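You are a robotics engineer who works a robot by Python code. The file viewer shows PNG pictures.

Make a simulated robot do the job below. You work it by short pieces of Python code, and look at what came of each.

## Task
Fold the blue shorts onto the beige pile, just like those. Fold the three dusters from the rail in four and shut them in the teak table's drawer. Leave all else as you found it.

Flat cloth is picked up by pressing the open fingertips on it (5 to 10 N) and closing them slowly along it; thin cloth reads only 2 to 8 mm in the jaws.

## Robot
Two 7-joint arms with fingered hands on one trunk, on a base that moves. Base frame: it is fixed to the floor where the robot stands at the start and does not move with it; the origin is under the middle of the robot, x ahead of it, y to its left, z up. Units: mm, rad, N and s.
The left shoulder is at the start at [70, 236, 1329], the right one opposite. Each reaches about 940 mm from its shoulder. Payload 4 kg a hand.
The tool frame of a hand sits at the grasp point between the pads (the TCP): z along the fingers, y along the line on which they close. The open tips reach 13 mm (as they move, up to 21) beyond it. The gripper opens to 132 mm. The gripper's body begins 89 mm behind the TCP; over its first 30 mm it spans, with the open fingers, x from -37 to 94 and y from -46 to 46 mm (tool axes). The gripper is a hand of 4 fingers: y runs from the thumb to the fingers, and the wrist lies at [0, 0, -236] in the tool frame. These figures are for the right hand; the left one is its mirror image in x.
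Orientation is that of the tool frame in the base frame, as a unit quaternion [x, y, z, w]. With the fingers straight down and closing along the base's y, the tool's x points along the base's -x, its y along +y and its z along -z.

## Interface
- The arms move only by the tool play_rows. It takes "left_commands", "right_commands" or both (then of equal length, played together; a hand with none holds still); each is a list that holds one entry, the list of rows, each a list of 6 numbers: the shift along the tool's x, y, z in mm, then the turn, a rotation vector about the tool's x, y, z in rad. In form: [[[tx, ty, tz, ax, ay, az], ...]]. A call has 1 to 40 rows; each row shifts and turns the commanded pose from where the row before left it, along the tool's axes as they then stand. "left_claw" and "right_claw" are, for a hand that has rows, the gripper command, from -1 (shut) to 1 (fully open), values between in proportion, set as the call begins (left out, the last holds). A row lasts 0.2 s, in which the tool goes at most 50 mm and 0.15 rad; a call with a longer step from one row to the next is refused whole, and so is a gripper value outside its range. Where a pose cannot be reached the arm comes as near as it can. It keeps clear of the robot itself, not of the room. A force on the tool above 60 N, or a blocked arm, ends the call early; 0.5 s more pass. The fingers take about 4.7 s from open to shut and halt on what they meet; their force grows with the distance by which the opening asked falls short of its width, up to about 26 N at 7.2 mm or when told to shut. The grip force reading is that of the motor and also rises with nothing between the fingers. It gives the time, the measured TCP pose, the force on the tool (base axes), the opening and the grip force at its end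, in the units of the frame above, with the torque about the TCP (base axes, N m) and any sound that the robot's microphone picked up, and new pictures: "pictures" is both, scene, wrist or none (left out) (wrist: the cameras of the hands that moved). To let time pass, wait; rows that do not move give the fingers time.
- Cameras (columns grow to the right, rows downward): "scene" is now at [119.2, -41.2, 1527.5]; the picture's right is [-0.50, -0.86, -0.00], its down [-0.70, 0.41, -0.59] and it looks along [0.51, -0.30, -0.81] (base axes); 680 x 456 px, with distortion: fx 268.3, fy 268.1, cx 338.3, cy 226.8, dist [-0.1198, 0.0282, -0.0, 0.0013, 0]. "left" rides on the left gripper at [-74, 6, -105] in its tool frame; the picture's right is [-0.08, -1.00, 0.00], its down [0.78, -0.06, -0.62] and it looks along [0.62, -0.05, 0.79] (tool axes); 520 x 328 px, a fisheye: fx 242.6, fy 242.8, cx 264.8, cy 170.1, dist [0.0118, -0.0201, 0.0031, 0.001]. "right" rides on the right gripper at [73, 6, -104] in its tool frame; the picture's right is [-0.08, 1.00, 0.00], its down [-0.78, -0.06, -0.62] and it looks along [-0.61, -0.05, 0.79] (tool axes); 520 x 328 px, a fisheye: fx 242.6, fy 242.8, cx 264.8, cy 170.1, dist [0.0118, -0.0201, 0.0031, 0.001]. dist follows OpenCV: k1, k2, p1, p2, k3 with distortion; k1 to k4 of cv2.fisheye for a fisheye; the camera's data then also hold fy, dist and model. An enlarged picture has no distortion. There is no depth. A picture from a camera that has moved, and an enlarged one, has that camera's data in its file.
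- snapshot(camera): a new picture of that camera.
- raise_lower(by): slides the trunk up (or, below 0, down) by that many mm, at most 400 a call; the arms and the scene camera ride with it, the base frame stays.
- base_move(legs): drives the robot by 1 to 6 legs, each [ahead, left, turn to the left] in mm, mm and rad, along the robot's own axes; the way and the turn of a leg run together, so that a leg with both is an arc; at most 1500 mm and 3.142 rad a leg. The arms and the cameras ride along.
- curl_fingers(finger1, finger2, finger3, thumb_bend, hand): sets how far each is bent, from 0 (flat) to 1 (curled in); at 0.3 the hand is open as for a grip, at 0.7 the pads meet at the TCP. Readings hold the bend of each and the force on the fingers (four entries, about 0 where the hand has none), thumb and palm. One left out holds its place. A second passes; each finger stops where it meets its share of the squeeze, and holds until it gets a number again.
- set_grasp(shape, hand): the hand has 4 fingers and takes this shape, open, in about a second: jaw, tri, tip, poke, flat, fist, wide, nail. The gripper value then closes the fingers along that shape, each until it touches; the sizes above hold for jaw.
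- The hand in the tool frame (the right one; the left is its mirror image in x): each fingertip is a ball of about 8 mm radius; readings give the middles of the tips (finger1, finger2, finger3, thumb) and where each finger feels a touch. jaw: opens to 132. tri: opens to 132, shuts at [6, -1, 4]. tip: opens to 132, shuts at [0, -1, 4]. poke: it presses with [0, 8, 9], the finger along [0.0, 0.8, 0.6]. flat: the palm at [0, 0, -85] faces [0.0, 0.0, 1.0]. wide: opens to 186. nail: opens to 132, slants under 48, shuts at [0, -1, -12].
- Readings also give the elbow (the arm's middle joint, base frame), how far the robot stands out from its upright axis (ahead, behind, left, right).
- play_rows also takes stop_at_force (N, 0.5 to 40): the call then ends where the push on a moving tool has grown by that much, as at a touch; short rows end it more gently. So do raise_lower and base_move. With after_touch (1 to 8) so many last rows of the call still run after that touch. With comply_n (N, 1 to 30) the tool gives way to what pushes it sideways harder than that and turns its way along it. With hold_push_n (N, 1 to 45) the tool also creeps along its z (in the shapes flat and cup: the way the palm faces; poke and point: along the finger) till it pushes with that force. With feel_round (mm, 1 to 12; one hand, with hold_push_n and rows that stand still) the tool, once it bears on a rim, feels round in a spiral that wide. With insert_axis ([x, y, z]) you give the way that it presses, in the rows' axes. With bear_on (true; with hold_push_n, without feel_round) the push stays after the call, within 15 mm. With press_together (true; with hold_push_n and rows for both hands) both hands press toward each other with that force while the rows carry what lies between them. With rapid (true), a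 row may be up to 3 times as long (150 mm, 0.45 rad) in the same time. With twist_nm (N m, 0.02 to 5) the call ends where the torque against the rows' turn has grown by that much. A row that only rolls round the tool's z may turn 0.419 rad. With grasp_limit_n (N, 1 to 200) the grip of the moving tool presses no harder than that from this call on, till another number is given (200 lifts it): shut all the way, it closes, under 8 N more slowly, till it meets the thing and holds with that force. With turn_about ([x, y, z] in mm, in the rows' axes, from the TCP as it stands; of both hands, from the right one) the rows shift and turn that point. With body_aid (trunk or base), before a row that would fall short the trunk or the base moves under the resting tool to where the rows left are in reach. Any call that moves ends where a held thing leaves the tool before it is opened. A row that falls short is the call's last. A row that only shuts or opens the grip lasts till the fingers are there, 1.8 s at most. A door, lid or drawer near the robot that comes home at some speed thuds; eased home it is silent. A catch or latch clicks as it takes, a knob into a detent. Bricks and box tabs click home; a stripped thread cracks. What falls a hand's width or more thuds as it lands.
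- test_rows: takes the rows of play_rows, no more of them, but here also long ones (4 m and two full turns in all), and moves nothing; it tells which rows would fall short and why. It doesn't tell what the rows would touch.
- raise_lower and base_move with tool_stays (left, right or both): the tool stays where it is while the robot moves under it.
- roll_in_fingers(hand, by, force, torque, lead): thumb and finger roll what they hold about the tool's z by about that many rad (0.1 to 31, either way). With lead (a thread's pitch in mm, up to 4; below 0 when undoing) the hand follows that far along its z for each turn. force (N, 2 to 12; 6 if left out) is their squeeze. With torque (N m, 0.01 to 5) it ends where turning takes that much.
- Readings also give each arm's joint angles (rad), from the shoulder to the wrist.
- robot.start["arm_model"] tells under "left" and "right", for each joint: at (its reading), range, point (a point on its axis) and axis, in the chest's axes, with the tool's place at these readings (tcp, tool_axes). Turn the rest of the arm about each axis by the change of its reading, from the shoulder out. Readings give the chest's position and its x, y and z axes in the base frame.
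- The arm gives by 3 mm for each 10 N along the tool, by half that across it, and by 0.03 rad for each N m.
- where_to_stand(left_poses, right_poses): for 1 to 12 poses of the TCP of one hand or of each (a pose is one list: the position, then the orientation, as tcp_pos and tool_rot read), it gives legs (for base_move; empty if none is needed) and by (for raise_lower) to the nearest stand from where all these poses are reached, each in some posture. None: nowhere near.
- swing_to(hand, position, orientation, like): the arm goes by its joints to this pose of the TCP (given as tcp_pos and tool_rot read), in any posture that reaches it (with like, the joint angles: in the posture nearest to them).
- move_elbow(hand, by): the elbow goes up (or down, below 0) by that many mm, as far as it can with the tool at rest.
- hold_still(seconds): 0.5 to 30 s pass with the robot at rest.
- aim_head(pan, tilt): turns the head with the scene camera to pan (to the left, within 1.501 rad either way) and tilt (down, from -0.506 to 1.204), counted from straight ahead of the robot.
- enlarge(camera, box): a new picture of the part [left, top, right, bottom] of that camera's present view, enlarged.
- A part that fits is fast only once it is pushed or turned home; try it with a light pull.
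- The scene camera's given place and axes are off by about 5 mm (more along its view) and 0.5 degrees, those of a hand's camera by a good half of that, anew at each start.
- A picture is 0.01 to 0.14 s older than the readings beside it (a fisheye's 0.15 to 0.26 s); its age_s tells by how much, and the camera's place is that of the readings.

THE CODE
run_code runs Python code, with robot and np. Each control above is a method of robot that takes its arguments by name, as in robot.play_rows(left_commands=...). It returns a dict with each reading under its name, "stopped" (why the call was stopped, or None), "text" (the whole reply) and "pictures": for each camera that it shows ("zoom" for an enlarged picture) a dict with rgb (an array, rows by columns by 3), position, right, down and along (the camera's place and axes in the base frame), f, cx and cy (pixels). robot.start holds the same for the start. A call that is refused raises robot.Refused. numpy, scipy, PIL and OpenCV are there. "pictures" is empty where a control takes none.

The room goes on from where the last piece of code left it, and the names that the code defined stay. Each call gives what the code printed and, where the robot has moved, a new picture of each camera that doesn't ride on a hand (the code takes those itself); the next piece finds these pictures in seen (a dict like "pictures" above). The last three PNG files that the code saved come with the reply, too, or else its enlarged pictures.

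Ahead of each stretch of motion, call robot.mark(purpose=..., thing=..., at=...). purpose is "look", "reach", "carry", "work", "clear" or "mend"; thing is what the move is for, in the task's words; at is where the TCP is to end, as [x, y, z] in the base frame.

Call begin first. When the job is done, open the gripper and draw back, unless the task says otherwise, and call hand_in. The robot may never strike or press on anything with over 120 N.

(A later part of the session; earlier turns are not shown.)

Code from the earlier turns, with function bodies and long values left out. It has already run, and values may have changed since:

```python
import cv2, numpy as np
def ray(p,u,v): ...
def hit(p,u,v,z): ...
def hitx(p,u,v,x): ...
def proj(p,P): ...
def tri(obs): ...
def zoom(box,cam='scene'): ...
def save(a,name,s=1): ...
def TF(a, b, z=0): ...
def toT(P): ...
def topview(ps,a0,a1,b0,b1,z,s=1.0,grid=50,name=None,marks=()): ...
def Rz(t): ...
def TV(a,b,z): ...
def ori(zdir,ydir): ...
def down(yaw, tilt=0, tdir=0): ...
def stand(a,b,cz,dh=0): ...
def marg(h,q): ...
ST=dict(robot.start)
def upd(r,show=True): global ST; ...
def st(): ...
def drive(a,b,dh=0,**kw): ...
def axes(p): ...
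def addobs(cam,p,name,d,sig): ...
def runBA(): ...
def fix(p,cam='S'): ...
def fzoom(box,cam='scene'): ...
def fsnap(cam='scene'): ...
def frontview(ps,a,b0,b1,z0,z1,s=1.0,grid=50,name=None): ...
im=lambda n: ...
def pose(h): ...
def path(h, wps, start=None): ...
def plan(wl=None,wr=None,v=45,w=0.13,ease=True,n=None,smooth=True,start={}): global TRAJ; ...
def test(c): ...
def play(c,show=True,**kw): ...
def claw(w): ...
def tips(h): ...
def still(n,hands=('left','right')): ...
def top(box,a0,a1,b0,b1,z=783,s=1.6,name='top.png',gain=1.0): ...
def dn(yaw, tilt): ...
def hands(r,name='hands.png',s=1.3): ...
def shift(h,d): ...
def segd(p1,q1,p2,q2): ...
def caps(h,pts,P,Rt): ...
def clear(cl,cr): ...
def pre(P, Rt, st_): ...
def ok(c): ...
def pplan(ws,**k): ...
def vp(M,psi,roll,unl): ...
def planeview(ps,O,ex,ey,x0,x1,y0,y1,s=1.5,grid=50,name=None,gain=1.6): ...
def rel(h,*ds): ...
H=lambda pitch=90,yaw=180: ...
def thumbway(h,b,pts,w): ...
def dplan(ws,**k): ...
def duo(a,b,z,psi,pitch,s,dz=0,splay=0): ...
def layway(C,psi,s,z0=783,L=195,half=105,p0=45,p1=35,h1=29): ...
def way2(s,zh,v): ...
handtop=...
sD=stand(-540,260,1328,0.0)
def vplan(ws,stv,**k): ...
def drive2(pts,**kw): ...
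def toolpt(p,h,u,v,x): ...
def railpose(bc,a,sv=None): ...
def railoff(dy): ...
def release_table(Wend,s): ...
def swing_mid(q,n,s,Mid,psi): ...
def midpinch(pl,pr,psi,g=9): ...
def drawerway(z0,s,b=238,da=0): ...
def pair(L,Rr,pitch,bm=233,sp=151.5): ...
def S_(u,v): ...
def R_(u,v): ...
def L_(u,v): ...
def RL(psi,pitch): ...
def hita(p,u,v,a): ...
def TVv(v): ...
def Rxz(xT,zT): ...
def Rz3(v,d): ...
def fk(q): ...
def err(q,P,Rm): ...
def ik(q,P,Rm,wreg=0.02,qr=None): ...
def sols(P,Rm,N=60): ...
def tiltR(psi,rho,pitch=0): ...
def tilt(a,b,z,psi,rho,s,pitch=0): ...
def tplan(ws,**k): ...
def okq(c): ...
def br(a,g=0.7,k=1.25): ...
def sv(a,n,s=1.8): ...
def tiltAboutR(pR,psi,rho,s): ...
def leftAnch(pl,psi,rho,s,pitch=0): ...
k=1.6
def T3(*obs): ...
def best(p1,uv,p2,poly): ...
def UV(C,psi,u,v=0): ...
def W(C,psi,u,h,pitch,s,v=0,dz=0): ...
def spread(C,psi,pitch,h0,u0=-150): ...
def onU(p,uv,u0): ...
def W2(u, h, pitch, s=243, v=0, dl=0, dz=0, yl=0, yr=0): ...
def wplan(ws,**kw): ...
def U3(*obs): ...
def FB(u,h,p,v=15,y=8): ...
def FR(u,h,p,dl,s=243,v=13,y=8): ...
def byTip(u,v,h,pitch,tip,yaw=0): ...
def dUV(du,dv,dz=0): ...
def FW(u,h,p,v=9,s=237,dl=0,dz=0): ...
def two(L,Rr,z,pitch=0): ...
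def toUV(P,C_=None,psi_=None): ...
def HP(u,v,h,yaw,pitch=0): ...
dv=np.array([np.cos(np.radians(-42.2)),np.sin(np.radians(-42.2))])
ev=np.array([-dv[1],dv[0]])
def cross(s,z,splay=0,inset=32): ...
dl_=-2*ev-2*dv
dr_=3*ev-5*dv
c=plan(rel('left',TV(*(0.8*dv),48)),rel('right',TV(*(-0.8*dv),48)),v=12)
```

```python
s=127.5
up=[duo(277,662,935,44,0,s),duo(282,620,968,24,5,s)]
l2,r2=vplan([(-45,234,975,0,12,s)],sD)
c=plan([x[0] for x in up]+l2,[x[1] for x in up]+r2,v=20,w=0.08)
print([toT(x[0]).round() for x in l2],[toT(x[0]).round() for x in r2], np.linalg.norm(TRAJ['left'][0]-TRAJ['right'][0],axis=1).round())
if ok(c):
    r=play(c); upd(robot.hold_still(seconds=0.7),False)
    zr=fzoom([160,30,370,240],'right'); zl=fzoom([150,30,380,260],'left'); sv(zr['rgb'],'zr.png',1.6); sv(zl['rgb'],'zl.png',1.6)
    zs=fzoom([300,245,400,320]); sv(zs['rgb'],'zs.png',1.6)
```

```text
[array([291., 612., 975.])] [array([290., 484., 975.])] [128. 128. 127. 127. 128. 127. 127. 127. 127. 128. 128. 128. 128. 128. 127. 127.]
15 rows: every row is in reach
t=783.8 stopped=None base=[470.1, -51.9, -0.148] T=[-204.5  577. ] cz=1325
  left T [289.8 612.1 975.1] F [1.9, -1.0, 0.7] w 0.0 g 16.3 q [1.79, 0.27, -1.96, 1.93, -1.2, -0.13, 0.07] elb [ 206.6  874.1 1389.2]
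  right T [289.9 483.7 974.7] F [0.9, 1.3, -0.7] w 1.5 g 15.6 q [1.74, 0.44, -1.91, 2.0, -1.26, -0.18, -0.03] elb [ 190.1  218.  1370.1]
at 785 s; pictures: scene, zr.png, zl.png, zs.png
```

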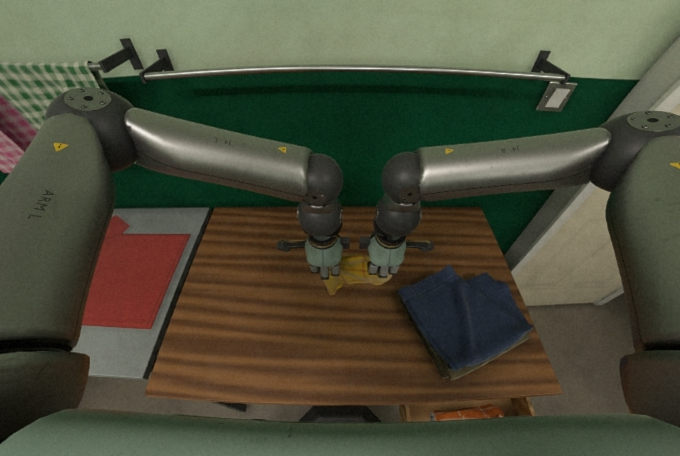

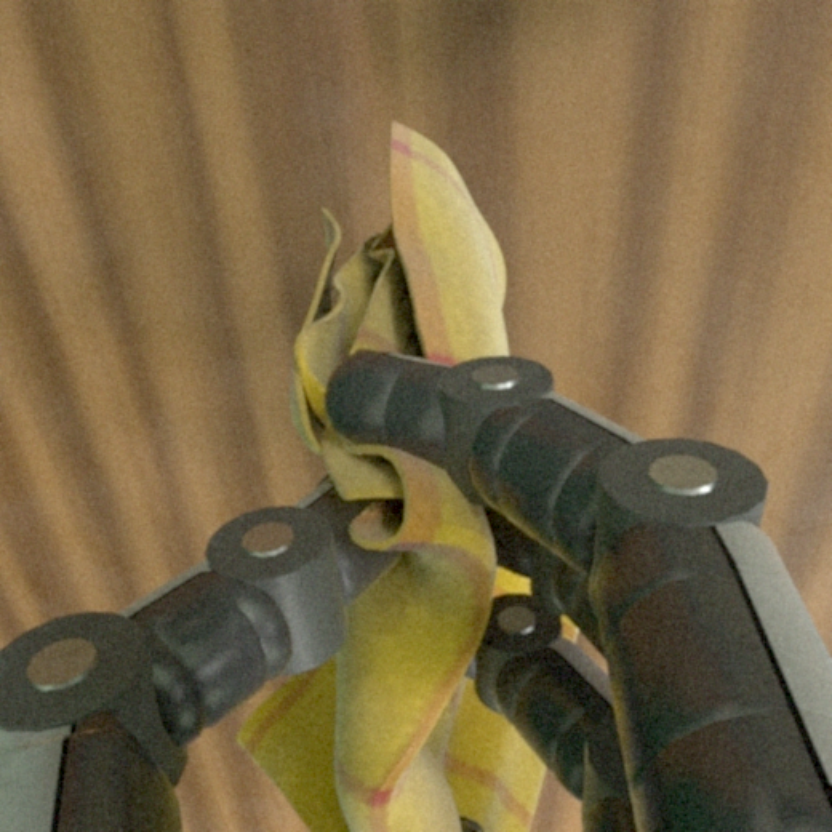

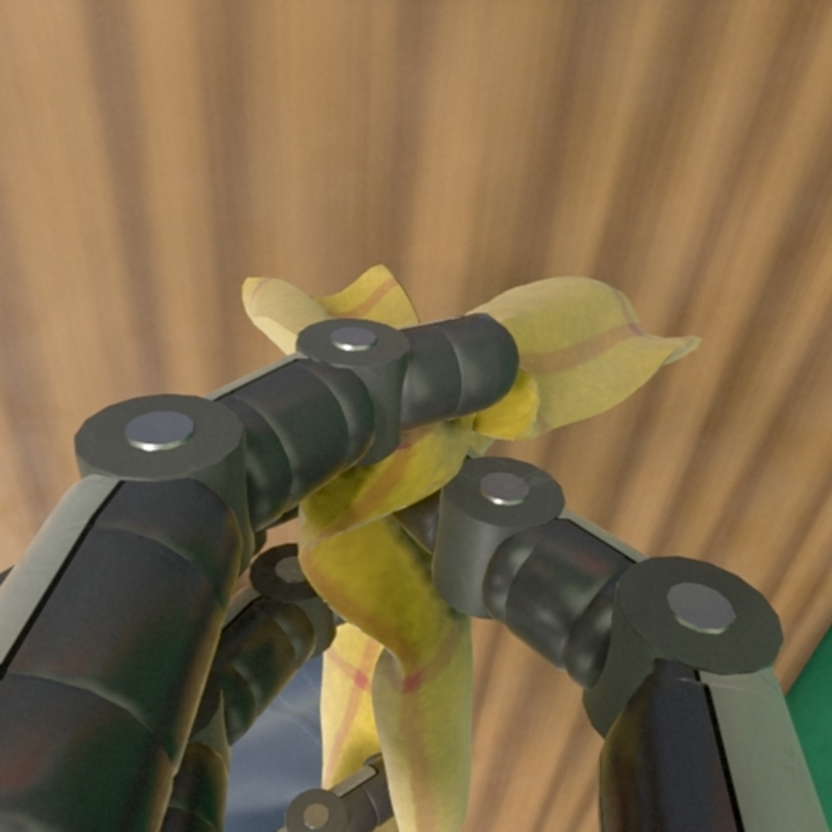

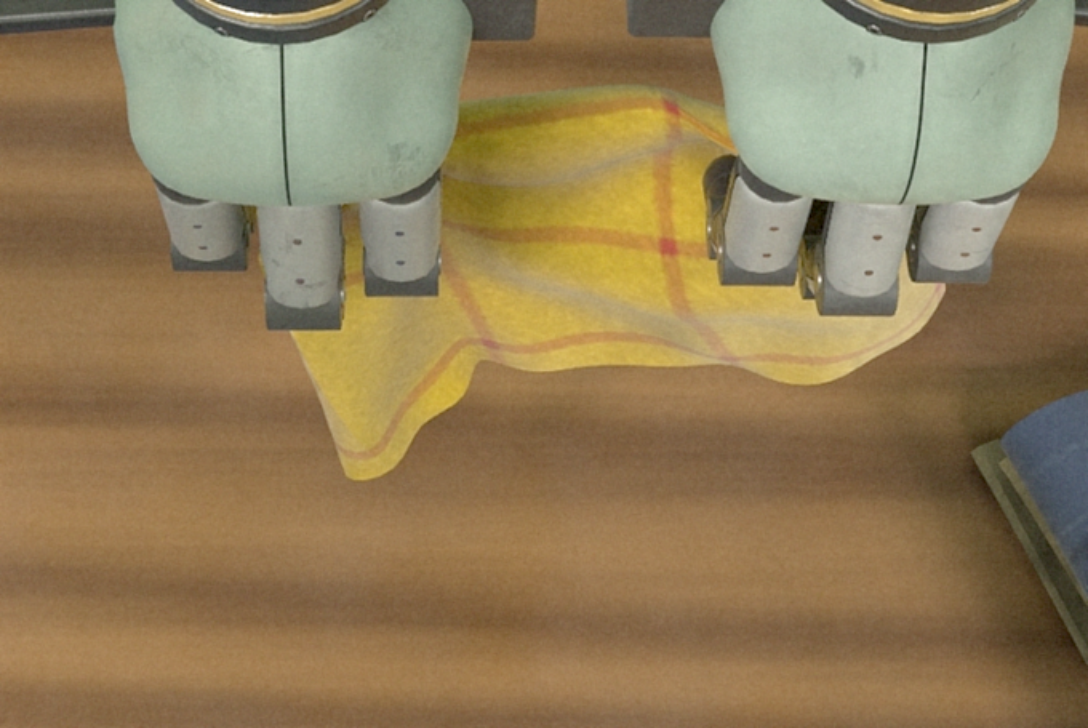

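```python
pl=toT(pose('left')[0]); pr=toT(pose('right')[0])
def rel3(ref,*obs):
    X,res=tri([(p,u/k,v/k) for p,u,v in obs]); return (toT(X)-ref).round(),res
print('near-left',rel3(pl,(zs,358,478),(zl,246,280)),rel3(pl,(zs,358,478),(zl,380,267)))
print('near-left red',rel3(pl,(zs,352,455),(zl,252,300)))
print('far-left',rel3(pl,(zr,240,738),(zl,698,345)))
print('near-right',rel3(pr,(zs,940,290),(zr,400,147)))
print('near cross',rel3(pl,(zs,667,245),(zl,360,680)), 'ridge cross',rel3(pl,(zs,671,105),(zl,413,683),(zr,380,797)))
for n,uv in dict(farR=(328,210),innerR=(380,240)).items():
    o,d=ray(zr,uv[0]/k,uv[1]/k); print(n,[(toT(o+d*t)-pr).round() for t in(215,230,245)])
```

```text
near-left (array([ -24.,   -9., -122.]), [3.1, 3.1]) (array([  19.,  -15., -185.]), [11.0, 11.0])
near-left red (array([ -23.,   -8., -108.]), [1.9, 1.9])
far-left (array([ 87.,   2., -54.]), [1.8, 1.8])
near-right (array([ 13., -45., -69.]), [3.4, 3.4])
near cross (array([  0., -95., -33.]), [1.5, 1.5]) ridge cross (array([ 12., -78.,   4.]), [18.0, 17.8, 10.6])
farR [array([ 42., -25., -97.]), array([  46.,  -22., -111.]), array([  51.,  -18., -124.])]
innerR [array([ 30., -17., -98.]), array([  33.,  -13., -112.]), array([  37.,   -9., -126.])]
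at 785 s; pictures: none, as the robot has not moved
```

```python
r=drive2([(-340,570,0),(-495,485,0),(-540,262,0)])
print(r['text'].split('time:')[0][:300])
upd(robot.hold_still(seconds=0.5),False)
zr=fzoom([120,10,420,260],'right'); zl=fzoom([120,10,420,260],'left'); sv(zr['rgb'],'zr.png',1.6); sv(zl['rgb'],'zl.png',1.6)
S,zz=top([285,255,415,385],-290,110,40,440,690,2.2)
```

```text
t=788.9 stopped=None base=[95.3, -310.3, -0.141] T=[-539.   268.2] cz=1325
  left T [-47.6 304.6 975.3] F [1.9, -1.1, 0.5] w 0.0 g 15.4 q [1.79, 0.27, -1.96, 1.92, -1.2, -0.12, 0.06] elb [-133.4  566.8 1388.9]
  right T [-47.  176.5 975.4] F [1.3, 1.7, -0.2] w 1.5 g 16.0 q [1.74, 0.44, -1.91, 2.0, -1.26, -0.18, -0.03] elb [-144.8  -89.4 1370.3]
at 790 s; pictures: scene, zr.png, zl.png, top.png
```

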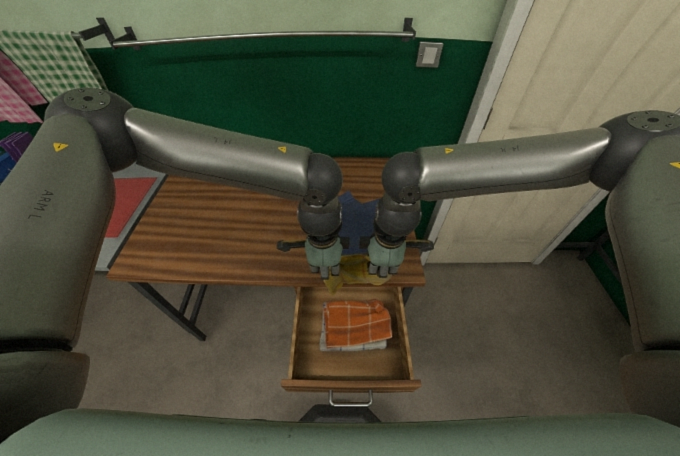

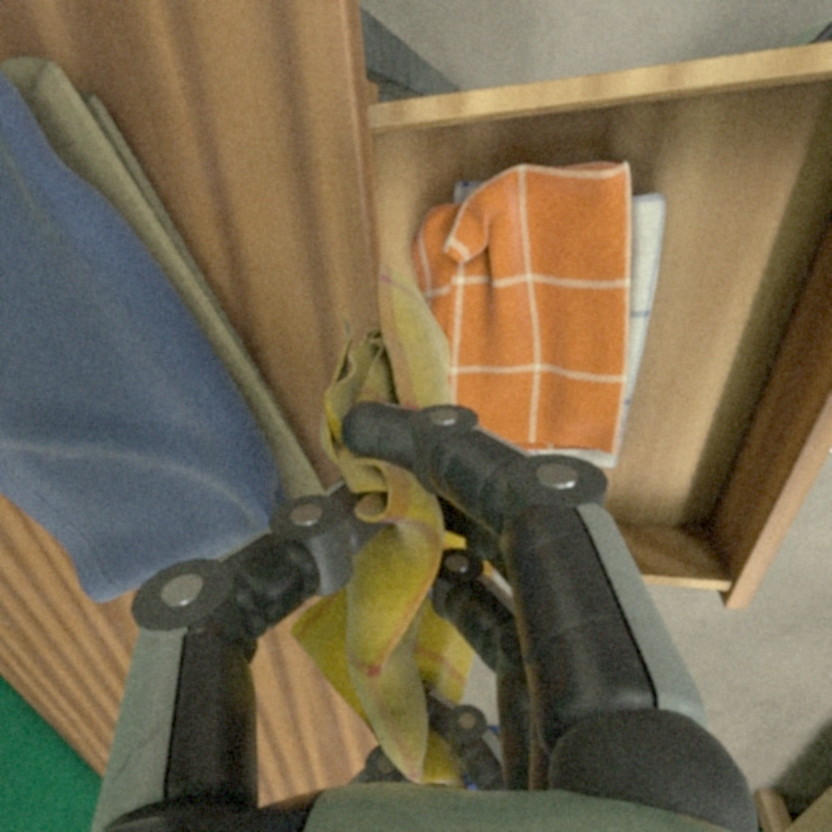

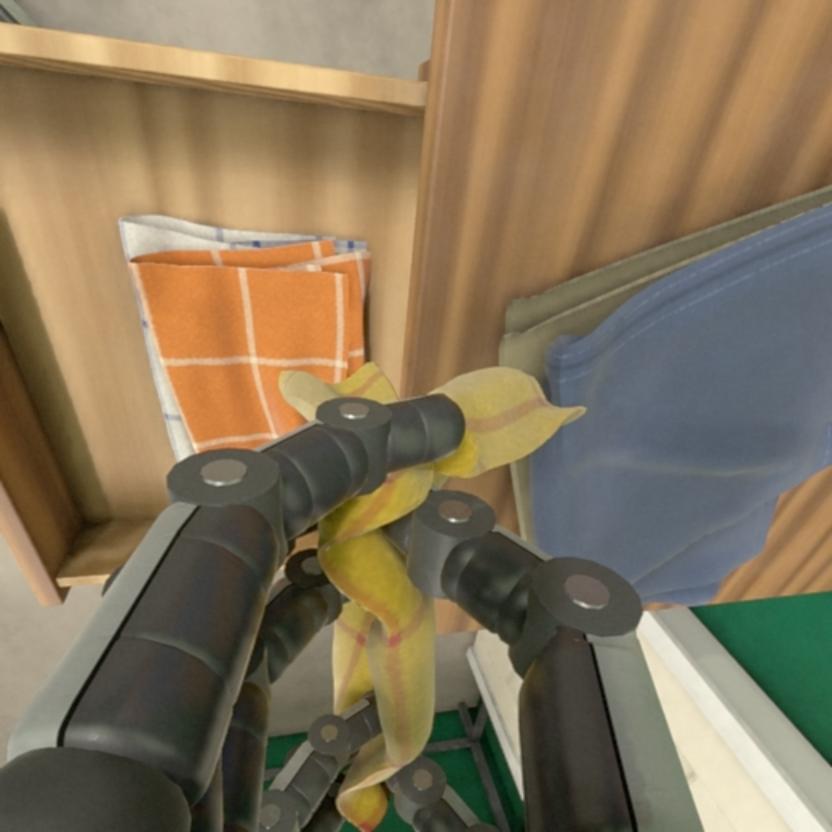

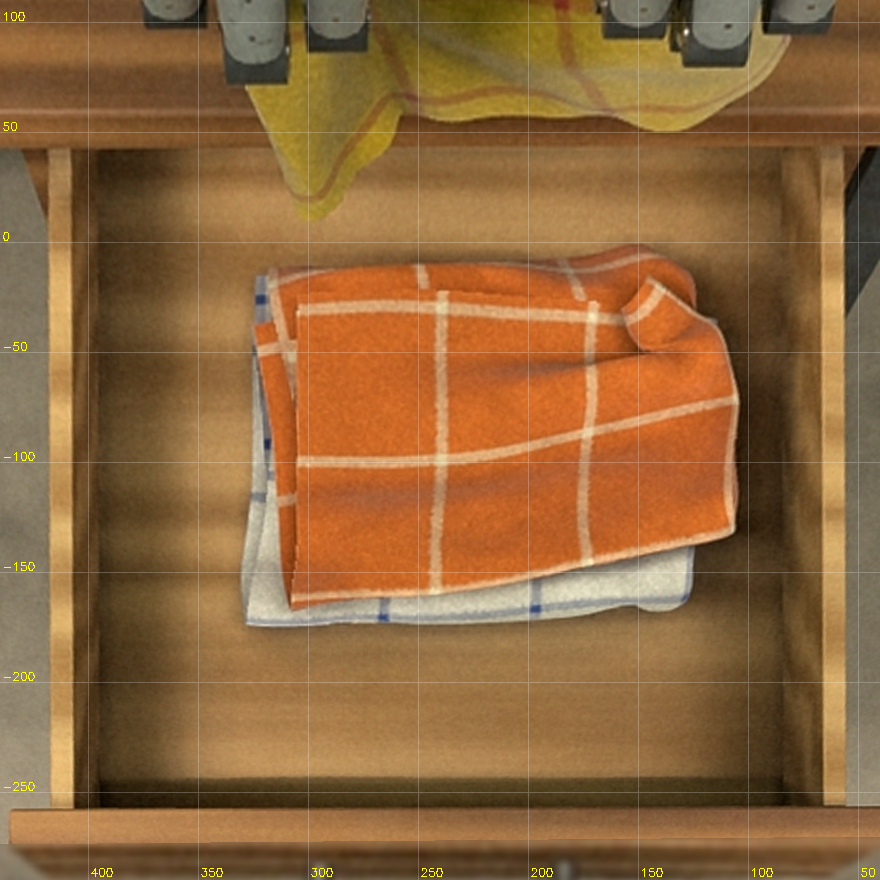

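```python
ws=[(-60,238,905,0,17,s),(-52,236,850,0,25,s),(-27,236,816,0,30,s)]
c=dplan(ws,v=18,w=0.08)
if ok(c):
    robot.mark(purpose="carry",thing="yellow duster",at=[float(x) for x in TF(-172,172,720)])
    r=play(c); upd(robot.hold_still(seconds=0.5),False)
    zr=fzoom([140,20,400,240],'right'); zl=fzoom([130,20,390,240],'left'); sv(zr['rgb'],'zr.png',1.6); sv(zl['rgb'],'zl.png',1.6)
    zs=fzoom([295,270,405,360]); sv(zs['rgb'],'zs.png',1.6)
```

```text
12 rows: every row is in reach
t=792.6 stopped=None base=[95.4, -310.1, -0.139] T=[-539.   268.4] cz=1325
  left T [-27.  299.5 815.8] F [1.7, -1.6, 1.5] w 0.0 g 15.5 q [1.46, 0.13, -2.22, 1.74, -0.94, -0.74, 0.0] elb [-127.3  523.2 1268. ]
  right T [-26.6 172.3 816.3] F [0.7, 2.3, -0.3] w 1.5 g 15.9 q [1.42, 0.37, -2.17, 1.85, -0.87, -0.83, -0.2] elb [-141.6  -69.5 1258.1]
at 793 s; pictures: scene, zr.png, zl.png, zs.png
```

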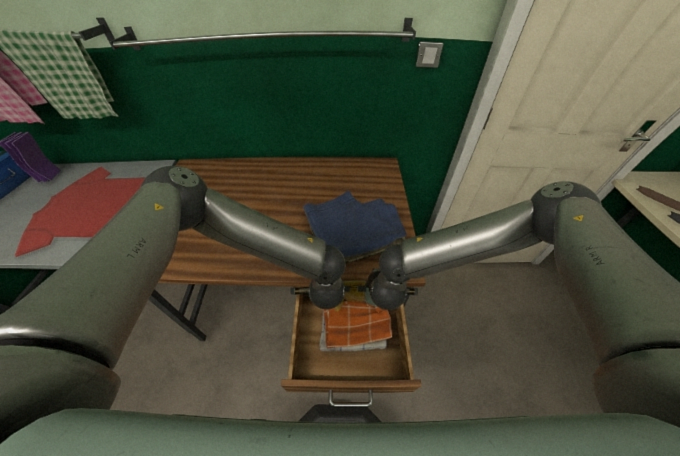

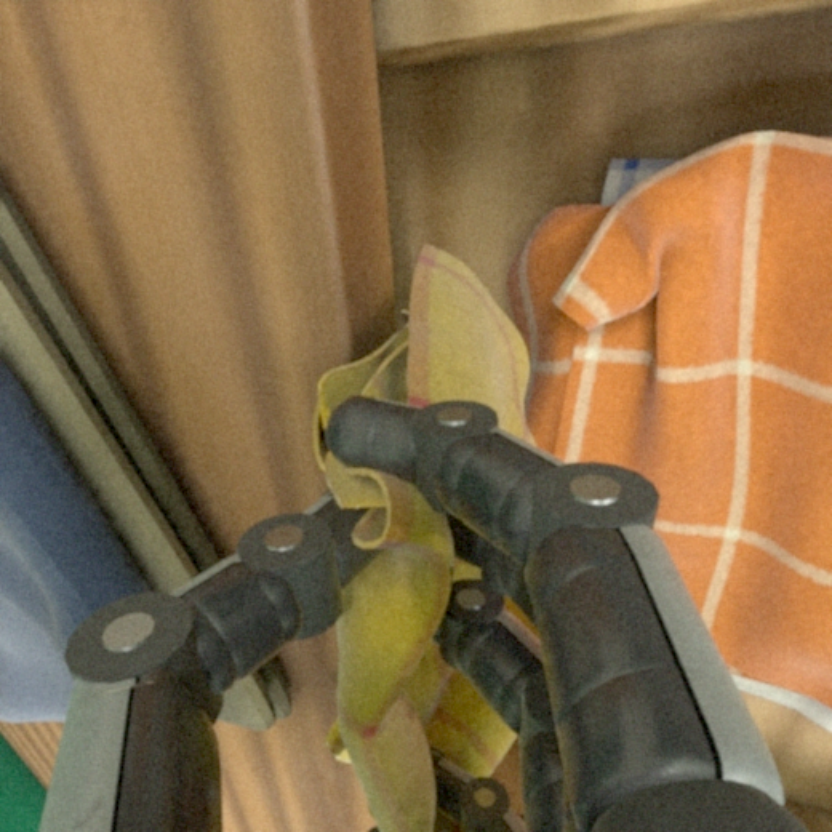

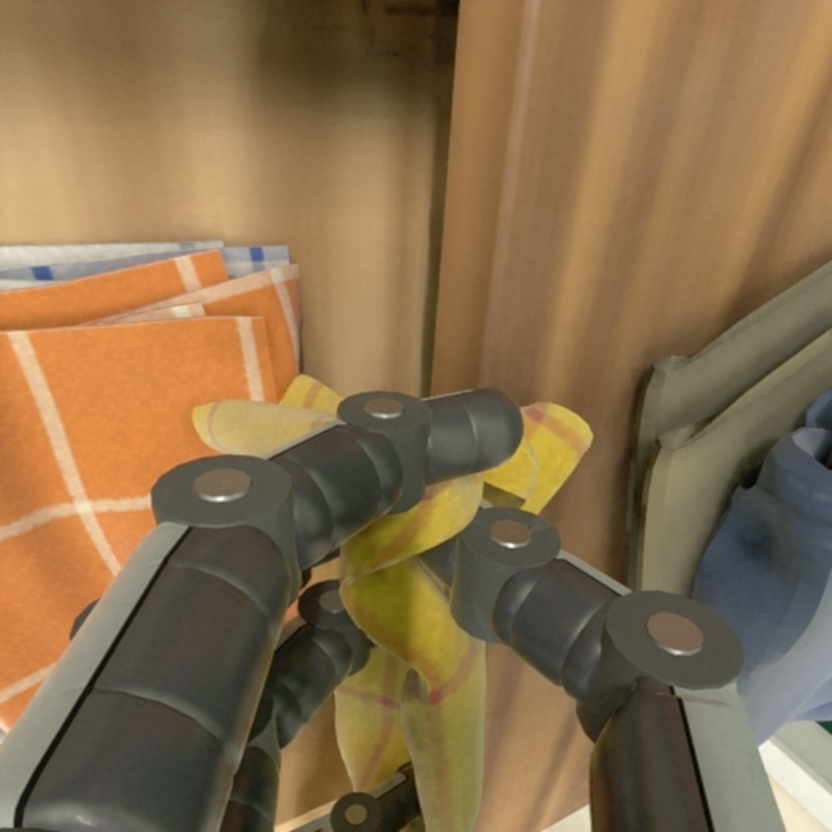

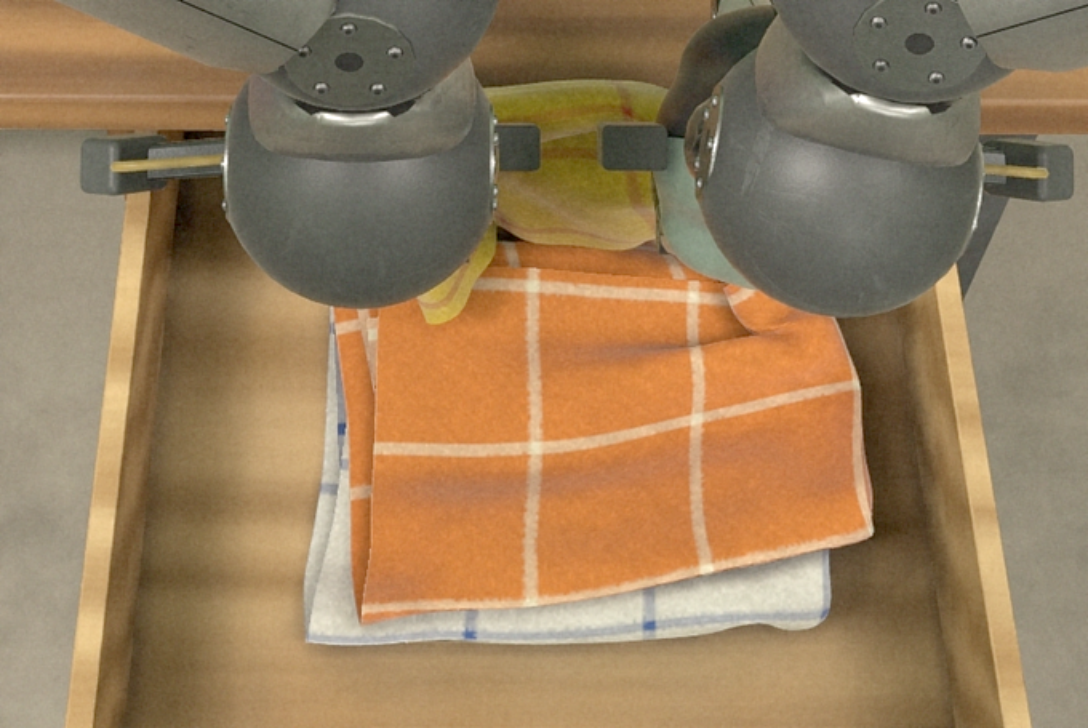

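```python
st()
```

```text
t=793.2 stopped=None base=[95.4, -310.1, -0.139] T=[-539.   268.4] cz=1325
  left T [-27.2 299.5 815.8] F [1.7, -1.5, 1.4] w 0.0 g 15.7 q [1.46, 0.13, -2.22, 1.74, -0.94, -0.74, 0.0] elb [-126.5  524.4 1269. ]
  right T [-26.7 172.3 816.3] F [1.1, 2.4, -0.4] w 1.5 g 15.9 q [1.42, 0.37, -2.17, 1.85, -0.87, -0.83, -0.2] elb [-141.6  -69.5 1258.1]
at 793 s; pictures: none, as the robot has not moved
```

```python
PL=fsnap('left');PR=fsnap('right')
sv(np.hstack([PL['rgb'],PR['rgb']]),'h.png',1.6)
S=fsnap(); sv(S['rgb'],'s.png',1.6)
Z=fzoom([270,230,430,390]); sv(Z['rgb'],'z.png',1.4)
```

```text
at 793 s; pictures: h.png, s.png, z.png
```

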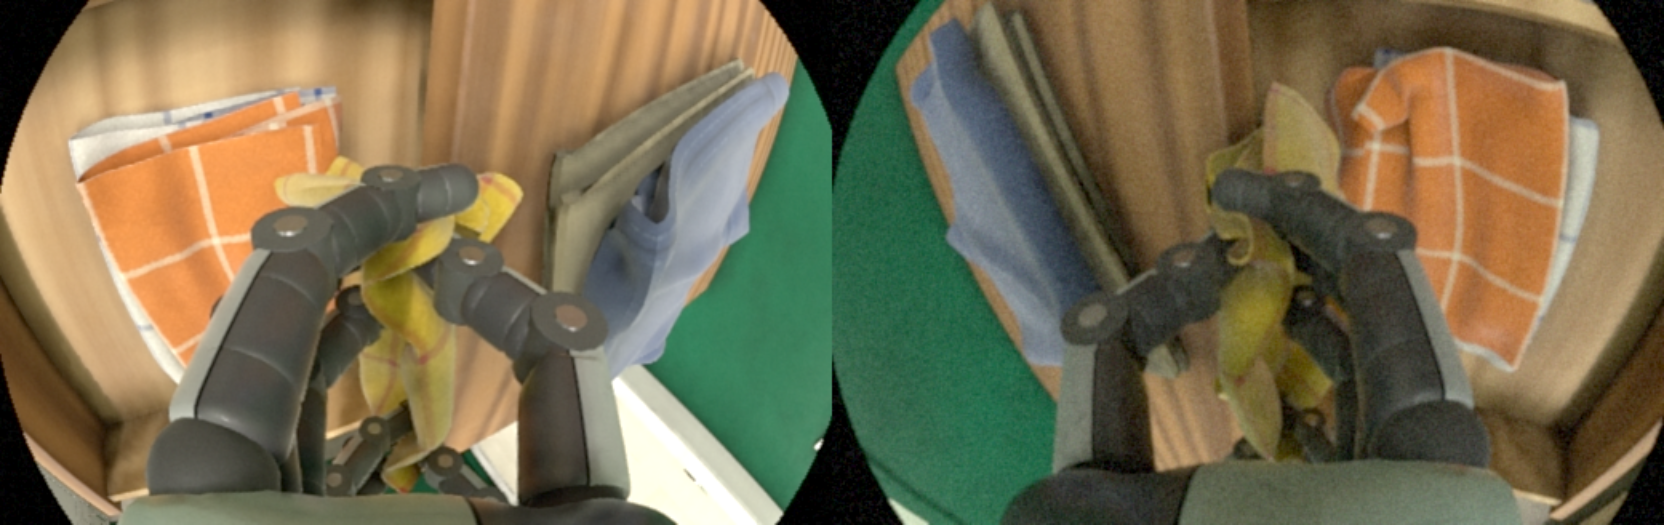

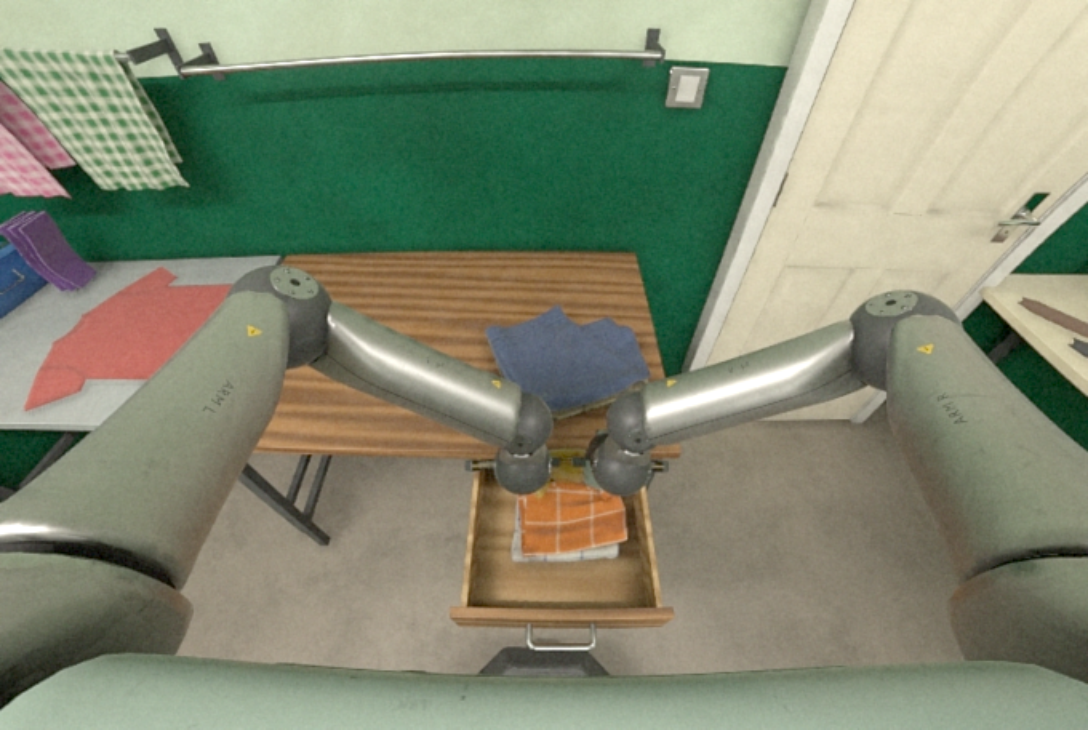

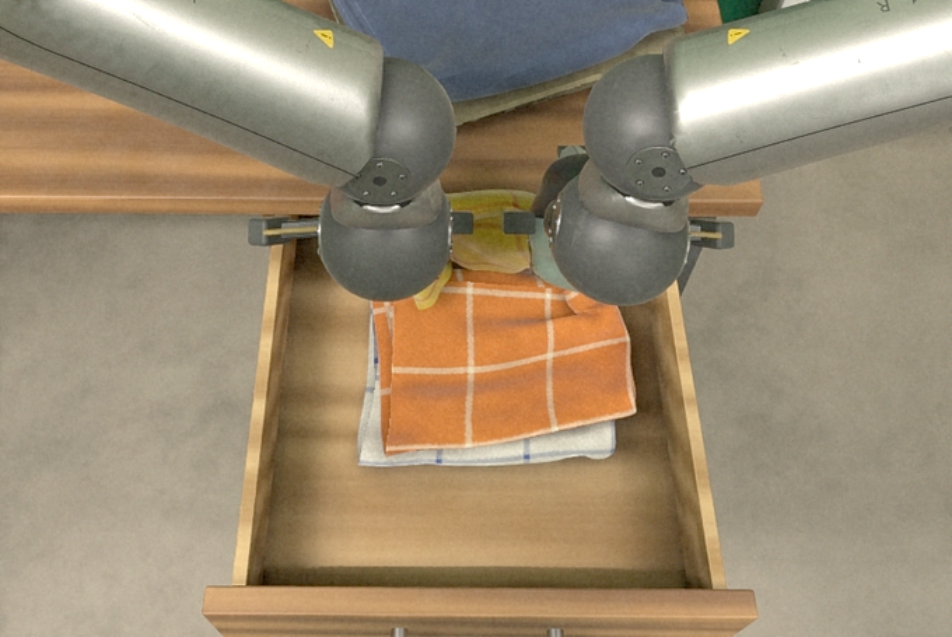

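```python
robot.mark(purpose='carry',thing='yellow duster',at=TF(-170,235,718).tolist())
ws=[pair((-30,797),(-30,790),30,236,127.5),pair((-42,785),(-42,776),30,235.5,127.5),pair((-80,774),(-80,767),29,235,127.5)]
c=wplan(ws,v=12)
if ok(c):
    r=play(c,pictures='wrist',stop_at_force=8)
    PL=fsnap('left');PR=fsnap('right')
    sv(np.hstack([PL['rgb'],PR['rgb']]),'h.png',1.6)
    Z=fzoom([290,250,420,370]); sv(Z['rgb'],'z.png',1.4)
```

```text
10 rows: every row is in reach
t=797.1 stopped=None base=[95.4, -310.1, -0.139] T=[-539.   268.4] cz=1325
  left T [-79.8 298.2 774.5] F [2.1, -1.4, 1.2] w 0.0 g 16.2 q [1.31, 0.14, -2.2, 1.76, -0.94, -0.88, 0.0] elb [-139.2  528.6 1218. ]
  right T [-80.2 171.1 767.4] F [1.0, 2.1, -0.4] w 1.5 g 16.1 q [1.27, 0.38, -2.18, 1.85, -0.79, -0.96, -0.26] elb [-157.1  -74.  1210. ]
at 797 s; pictures: scene, h.png, z.png
```

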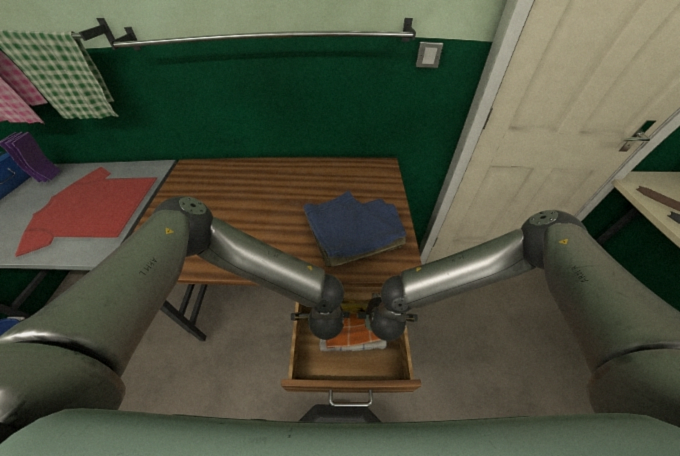

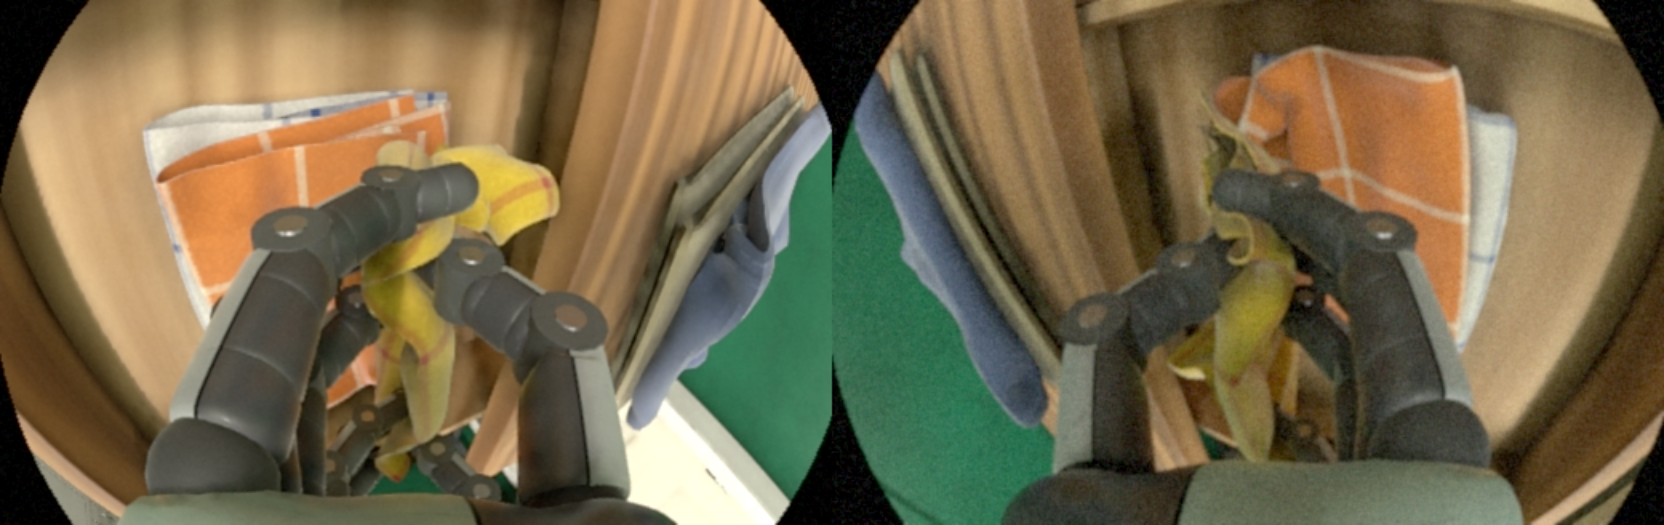

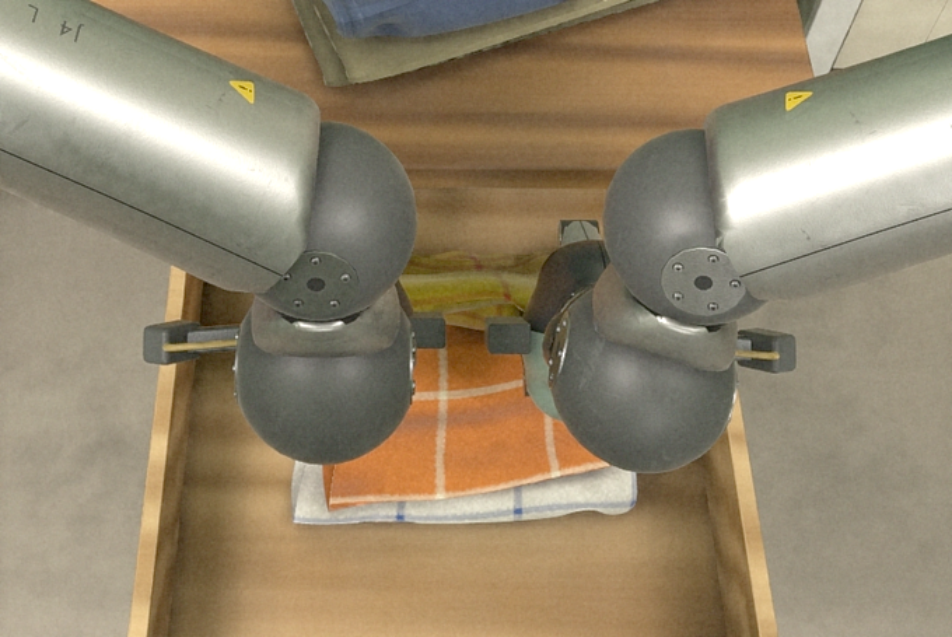

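```python
ws=[pair((-125,764),(-125,760),28,235,127.5),pair((-158,754),(-158,752),27,235,127.5)]
c=wplan(ws,v=12)
if ok(c):
    r=play(c,stop_at_force=8)
    PL=fsnap('left');PR=fsnap('right')
    sv(np.hstack([PL['rgb'],PR['rgb']]),'h.png',1.6)
    Z=fzoom([290,260,420,380]); sv(Z['rgb'],'z.png',1.4)
```

```text
9 rows: every row is in reach
t=801.0 stopped=None base=[95.4, -310.1, -0.139] T=[-539.   268.4] cz=1325
  left T [-158.1  298.7  753. ] F [2.0, -1.7, 1.2] w 0.0 g 16.3 q [1.19, 0.1, -2.21, 1.83, -1.1, -1.01, 0.19] elb [-154.3  514.4 1177.9]
  right T [-157.9  171.5  751.9] F [1.2, 1.7, -0.7] w 1.5 g 16.1 q [1.16, 0.38, -2.18, 1.95, -0.89, -1.09, -0.12] elb [-170.7  -70.7 1175.8]
at 801 s; pictures: scene, h.png, z.png
```

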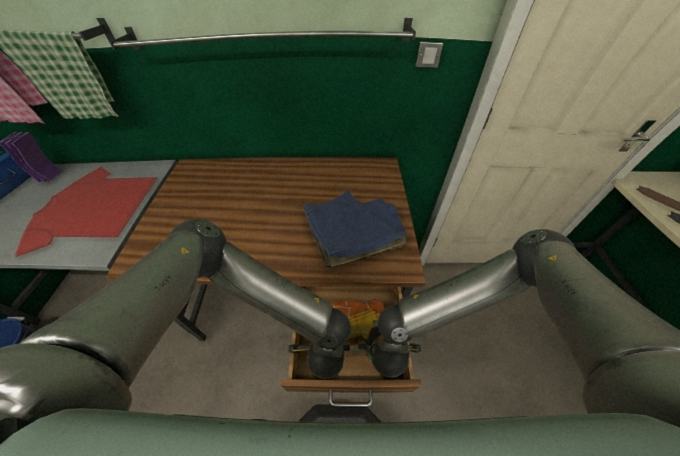

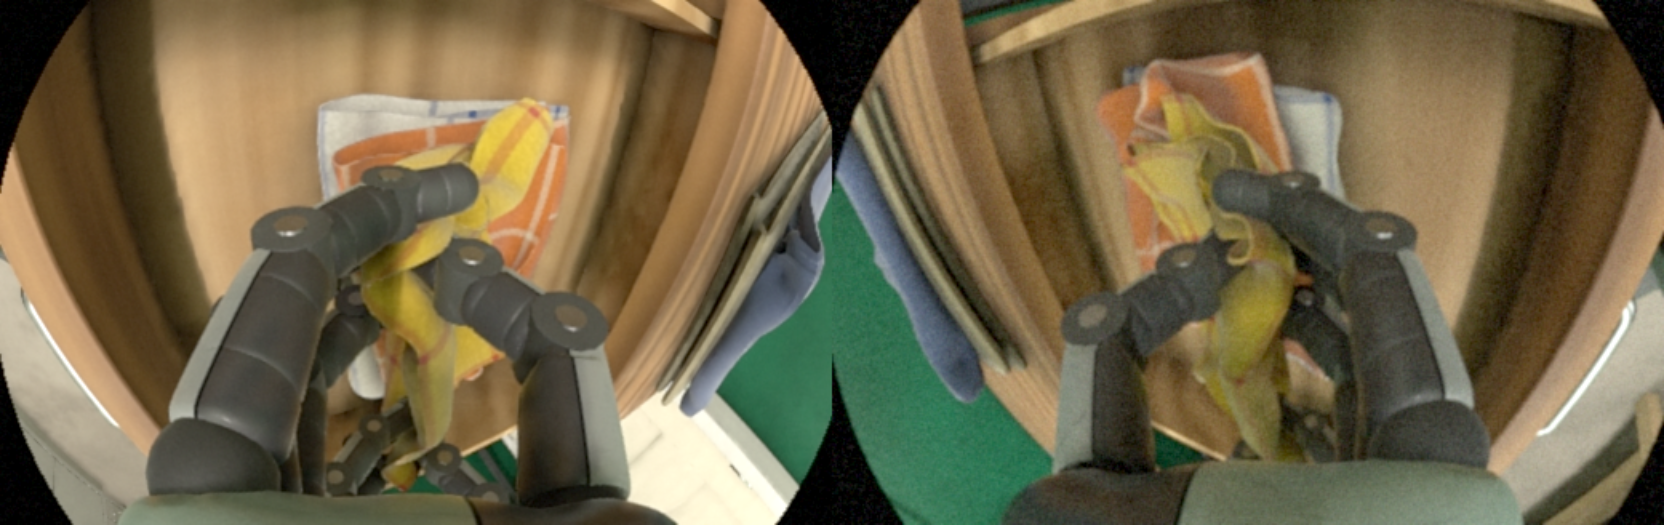

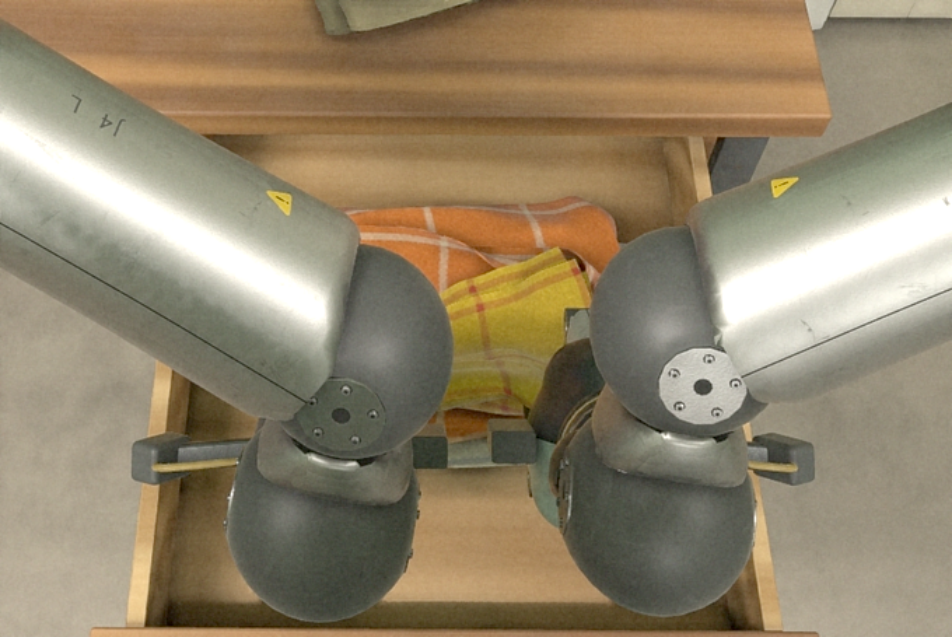

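```python
ZL=fzoom([180,40,380,240],'left'); ZR=fzoom([150,20,350,220],'right')
sv(ZL['rgb'],'zl.png',2.2); sv(ZR['rgb'],'zr.png',2.2)
handtop(PL,PR,-260,40,60,420,690,2.2)
```

```text
at 801 s; pictures: zl.png, zr.png, tv.png
```

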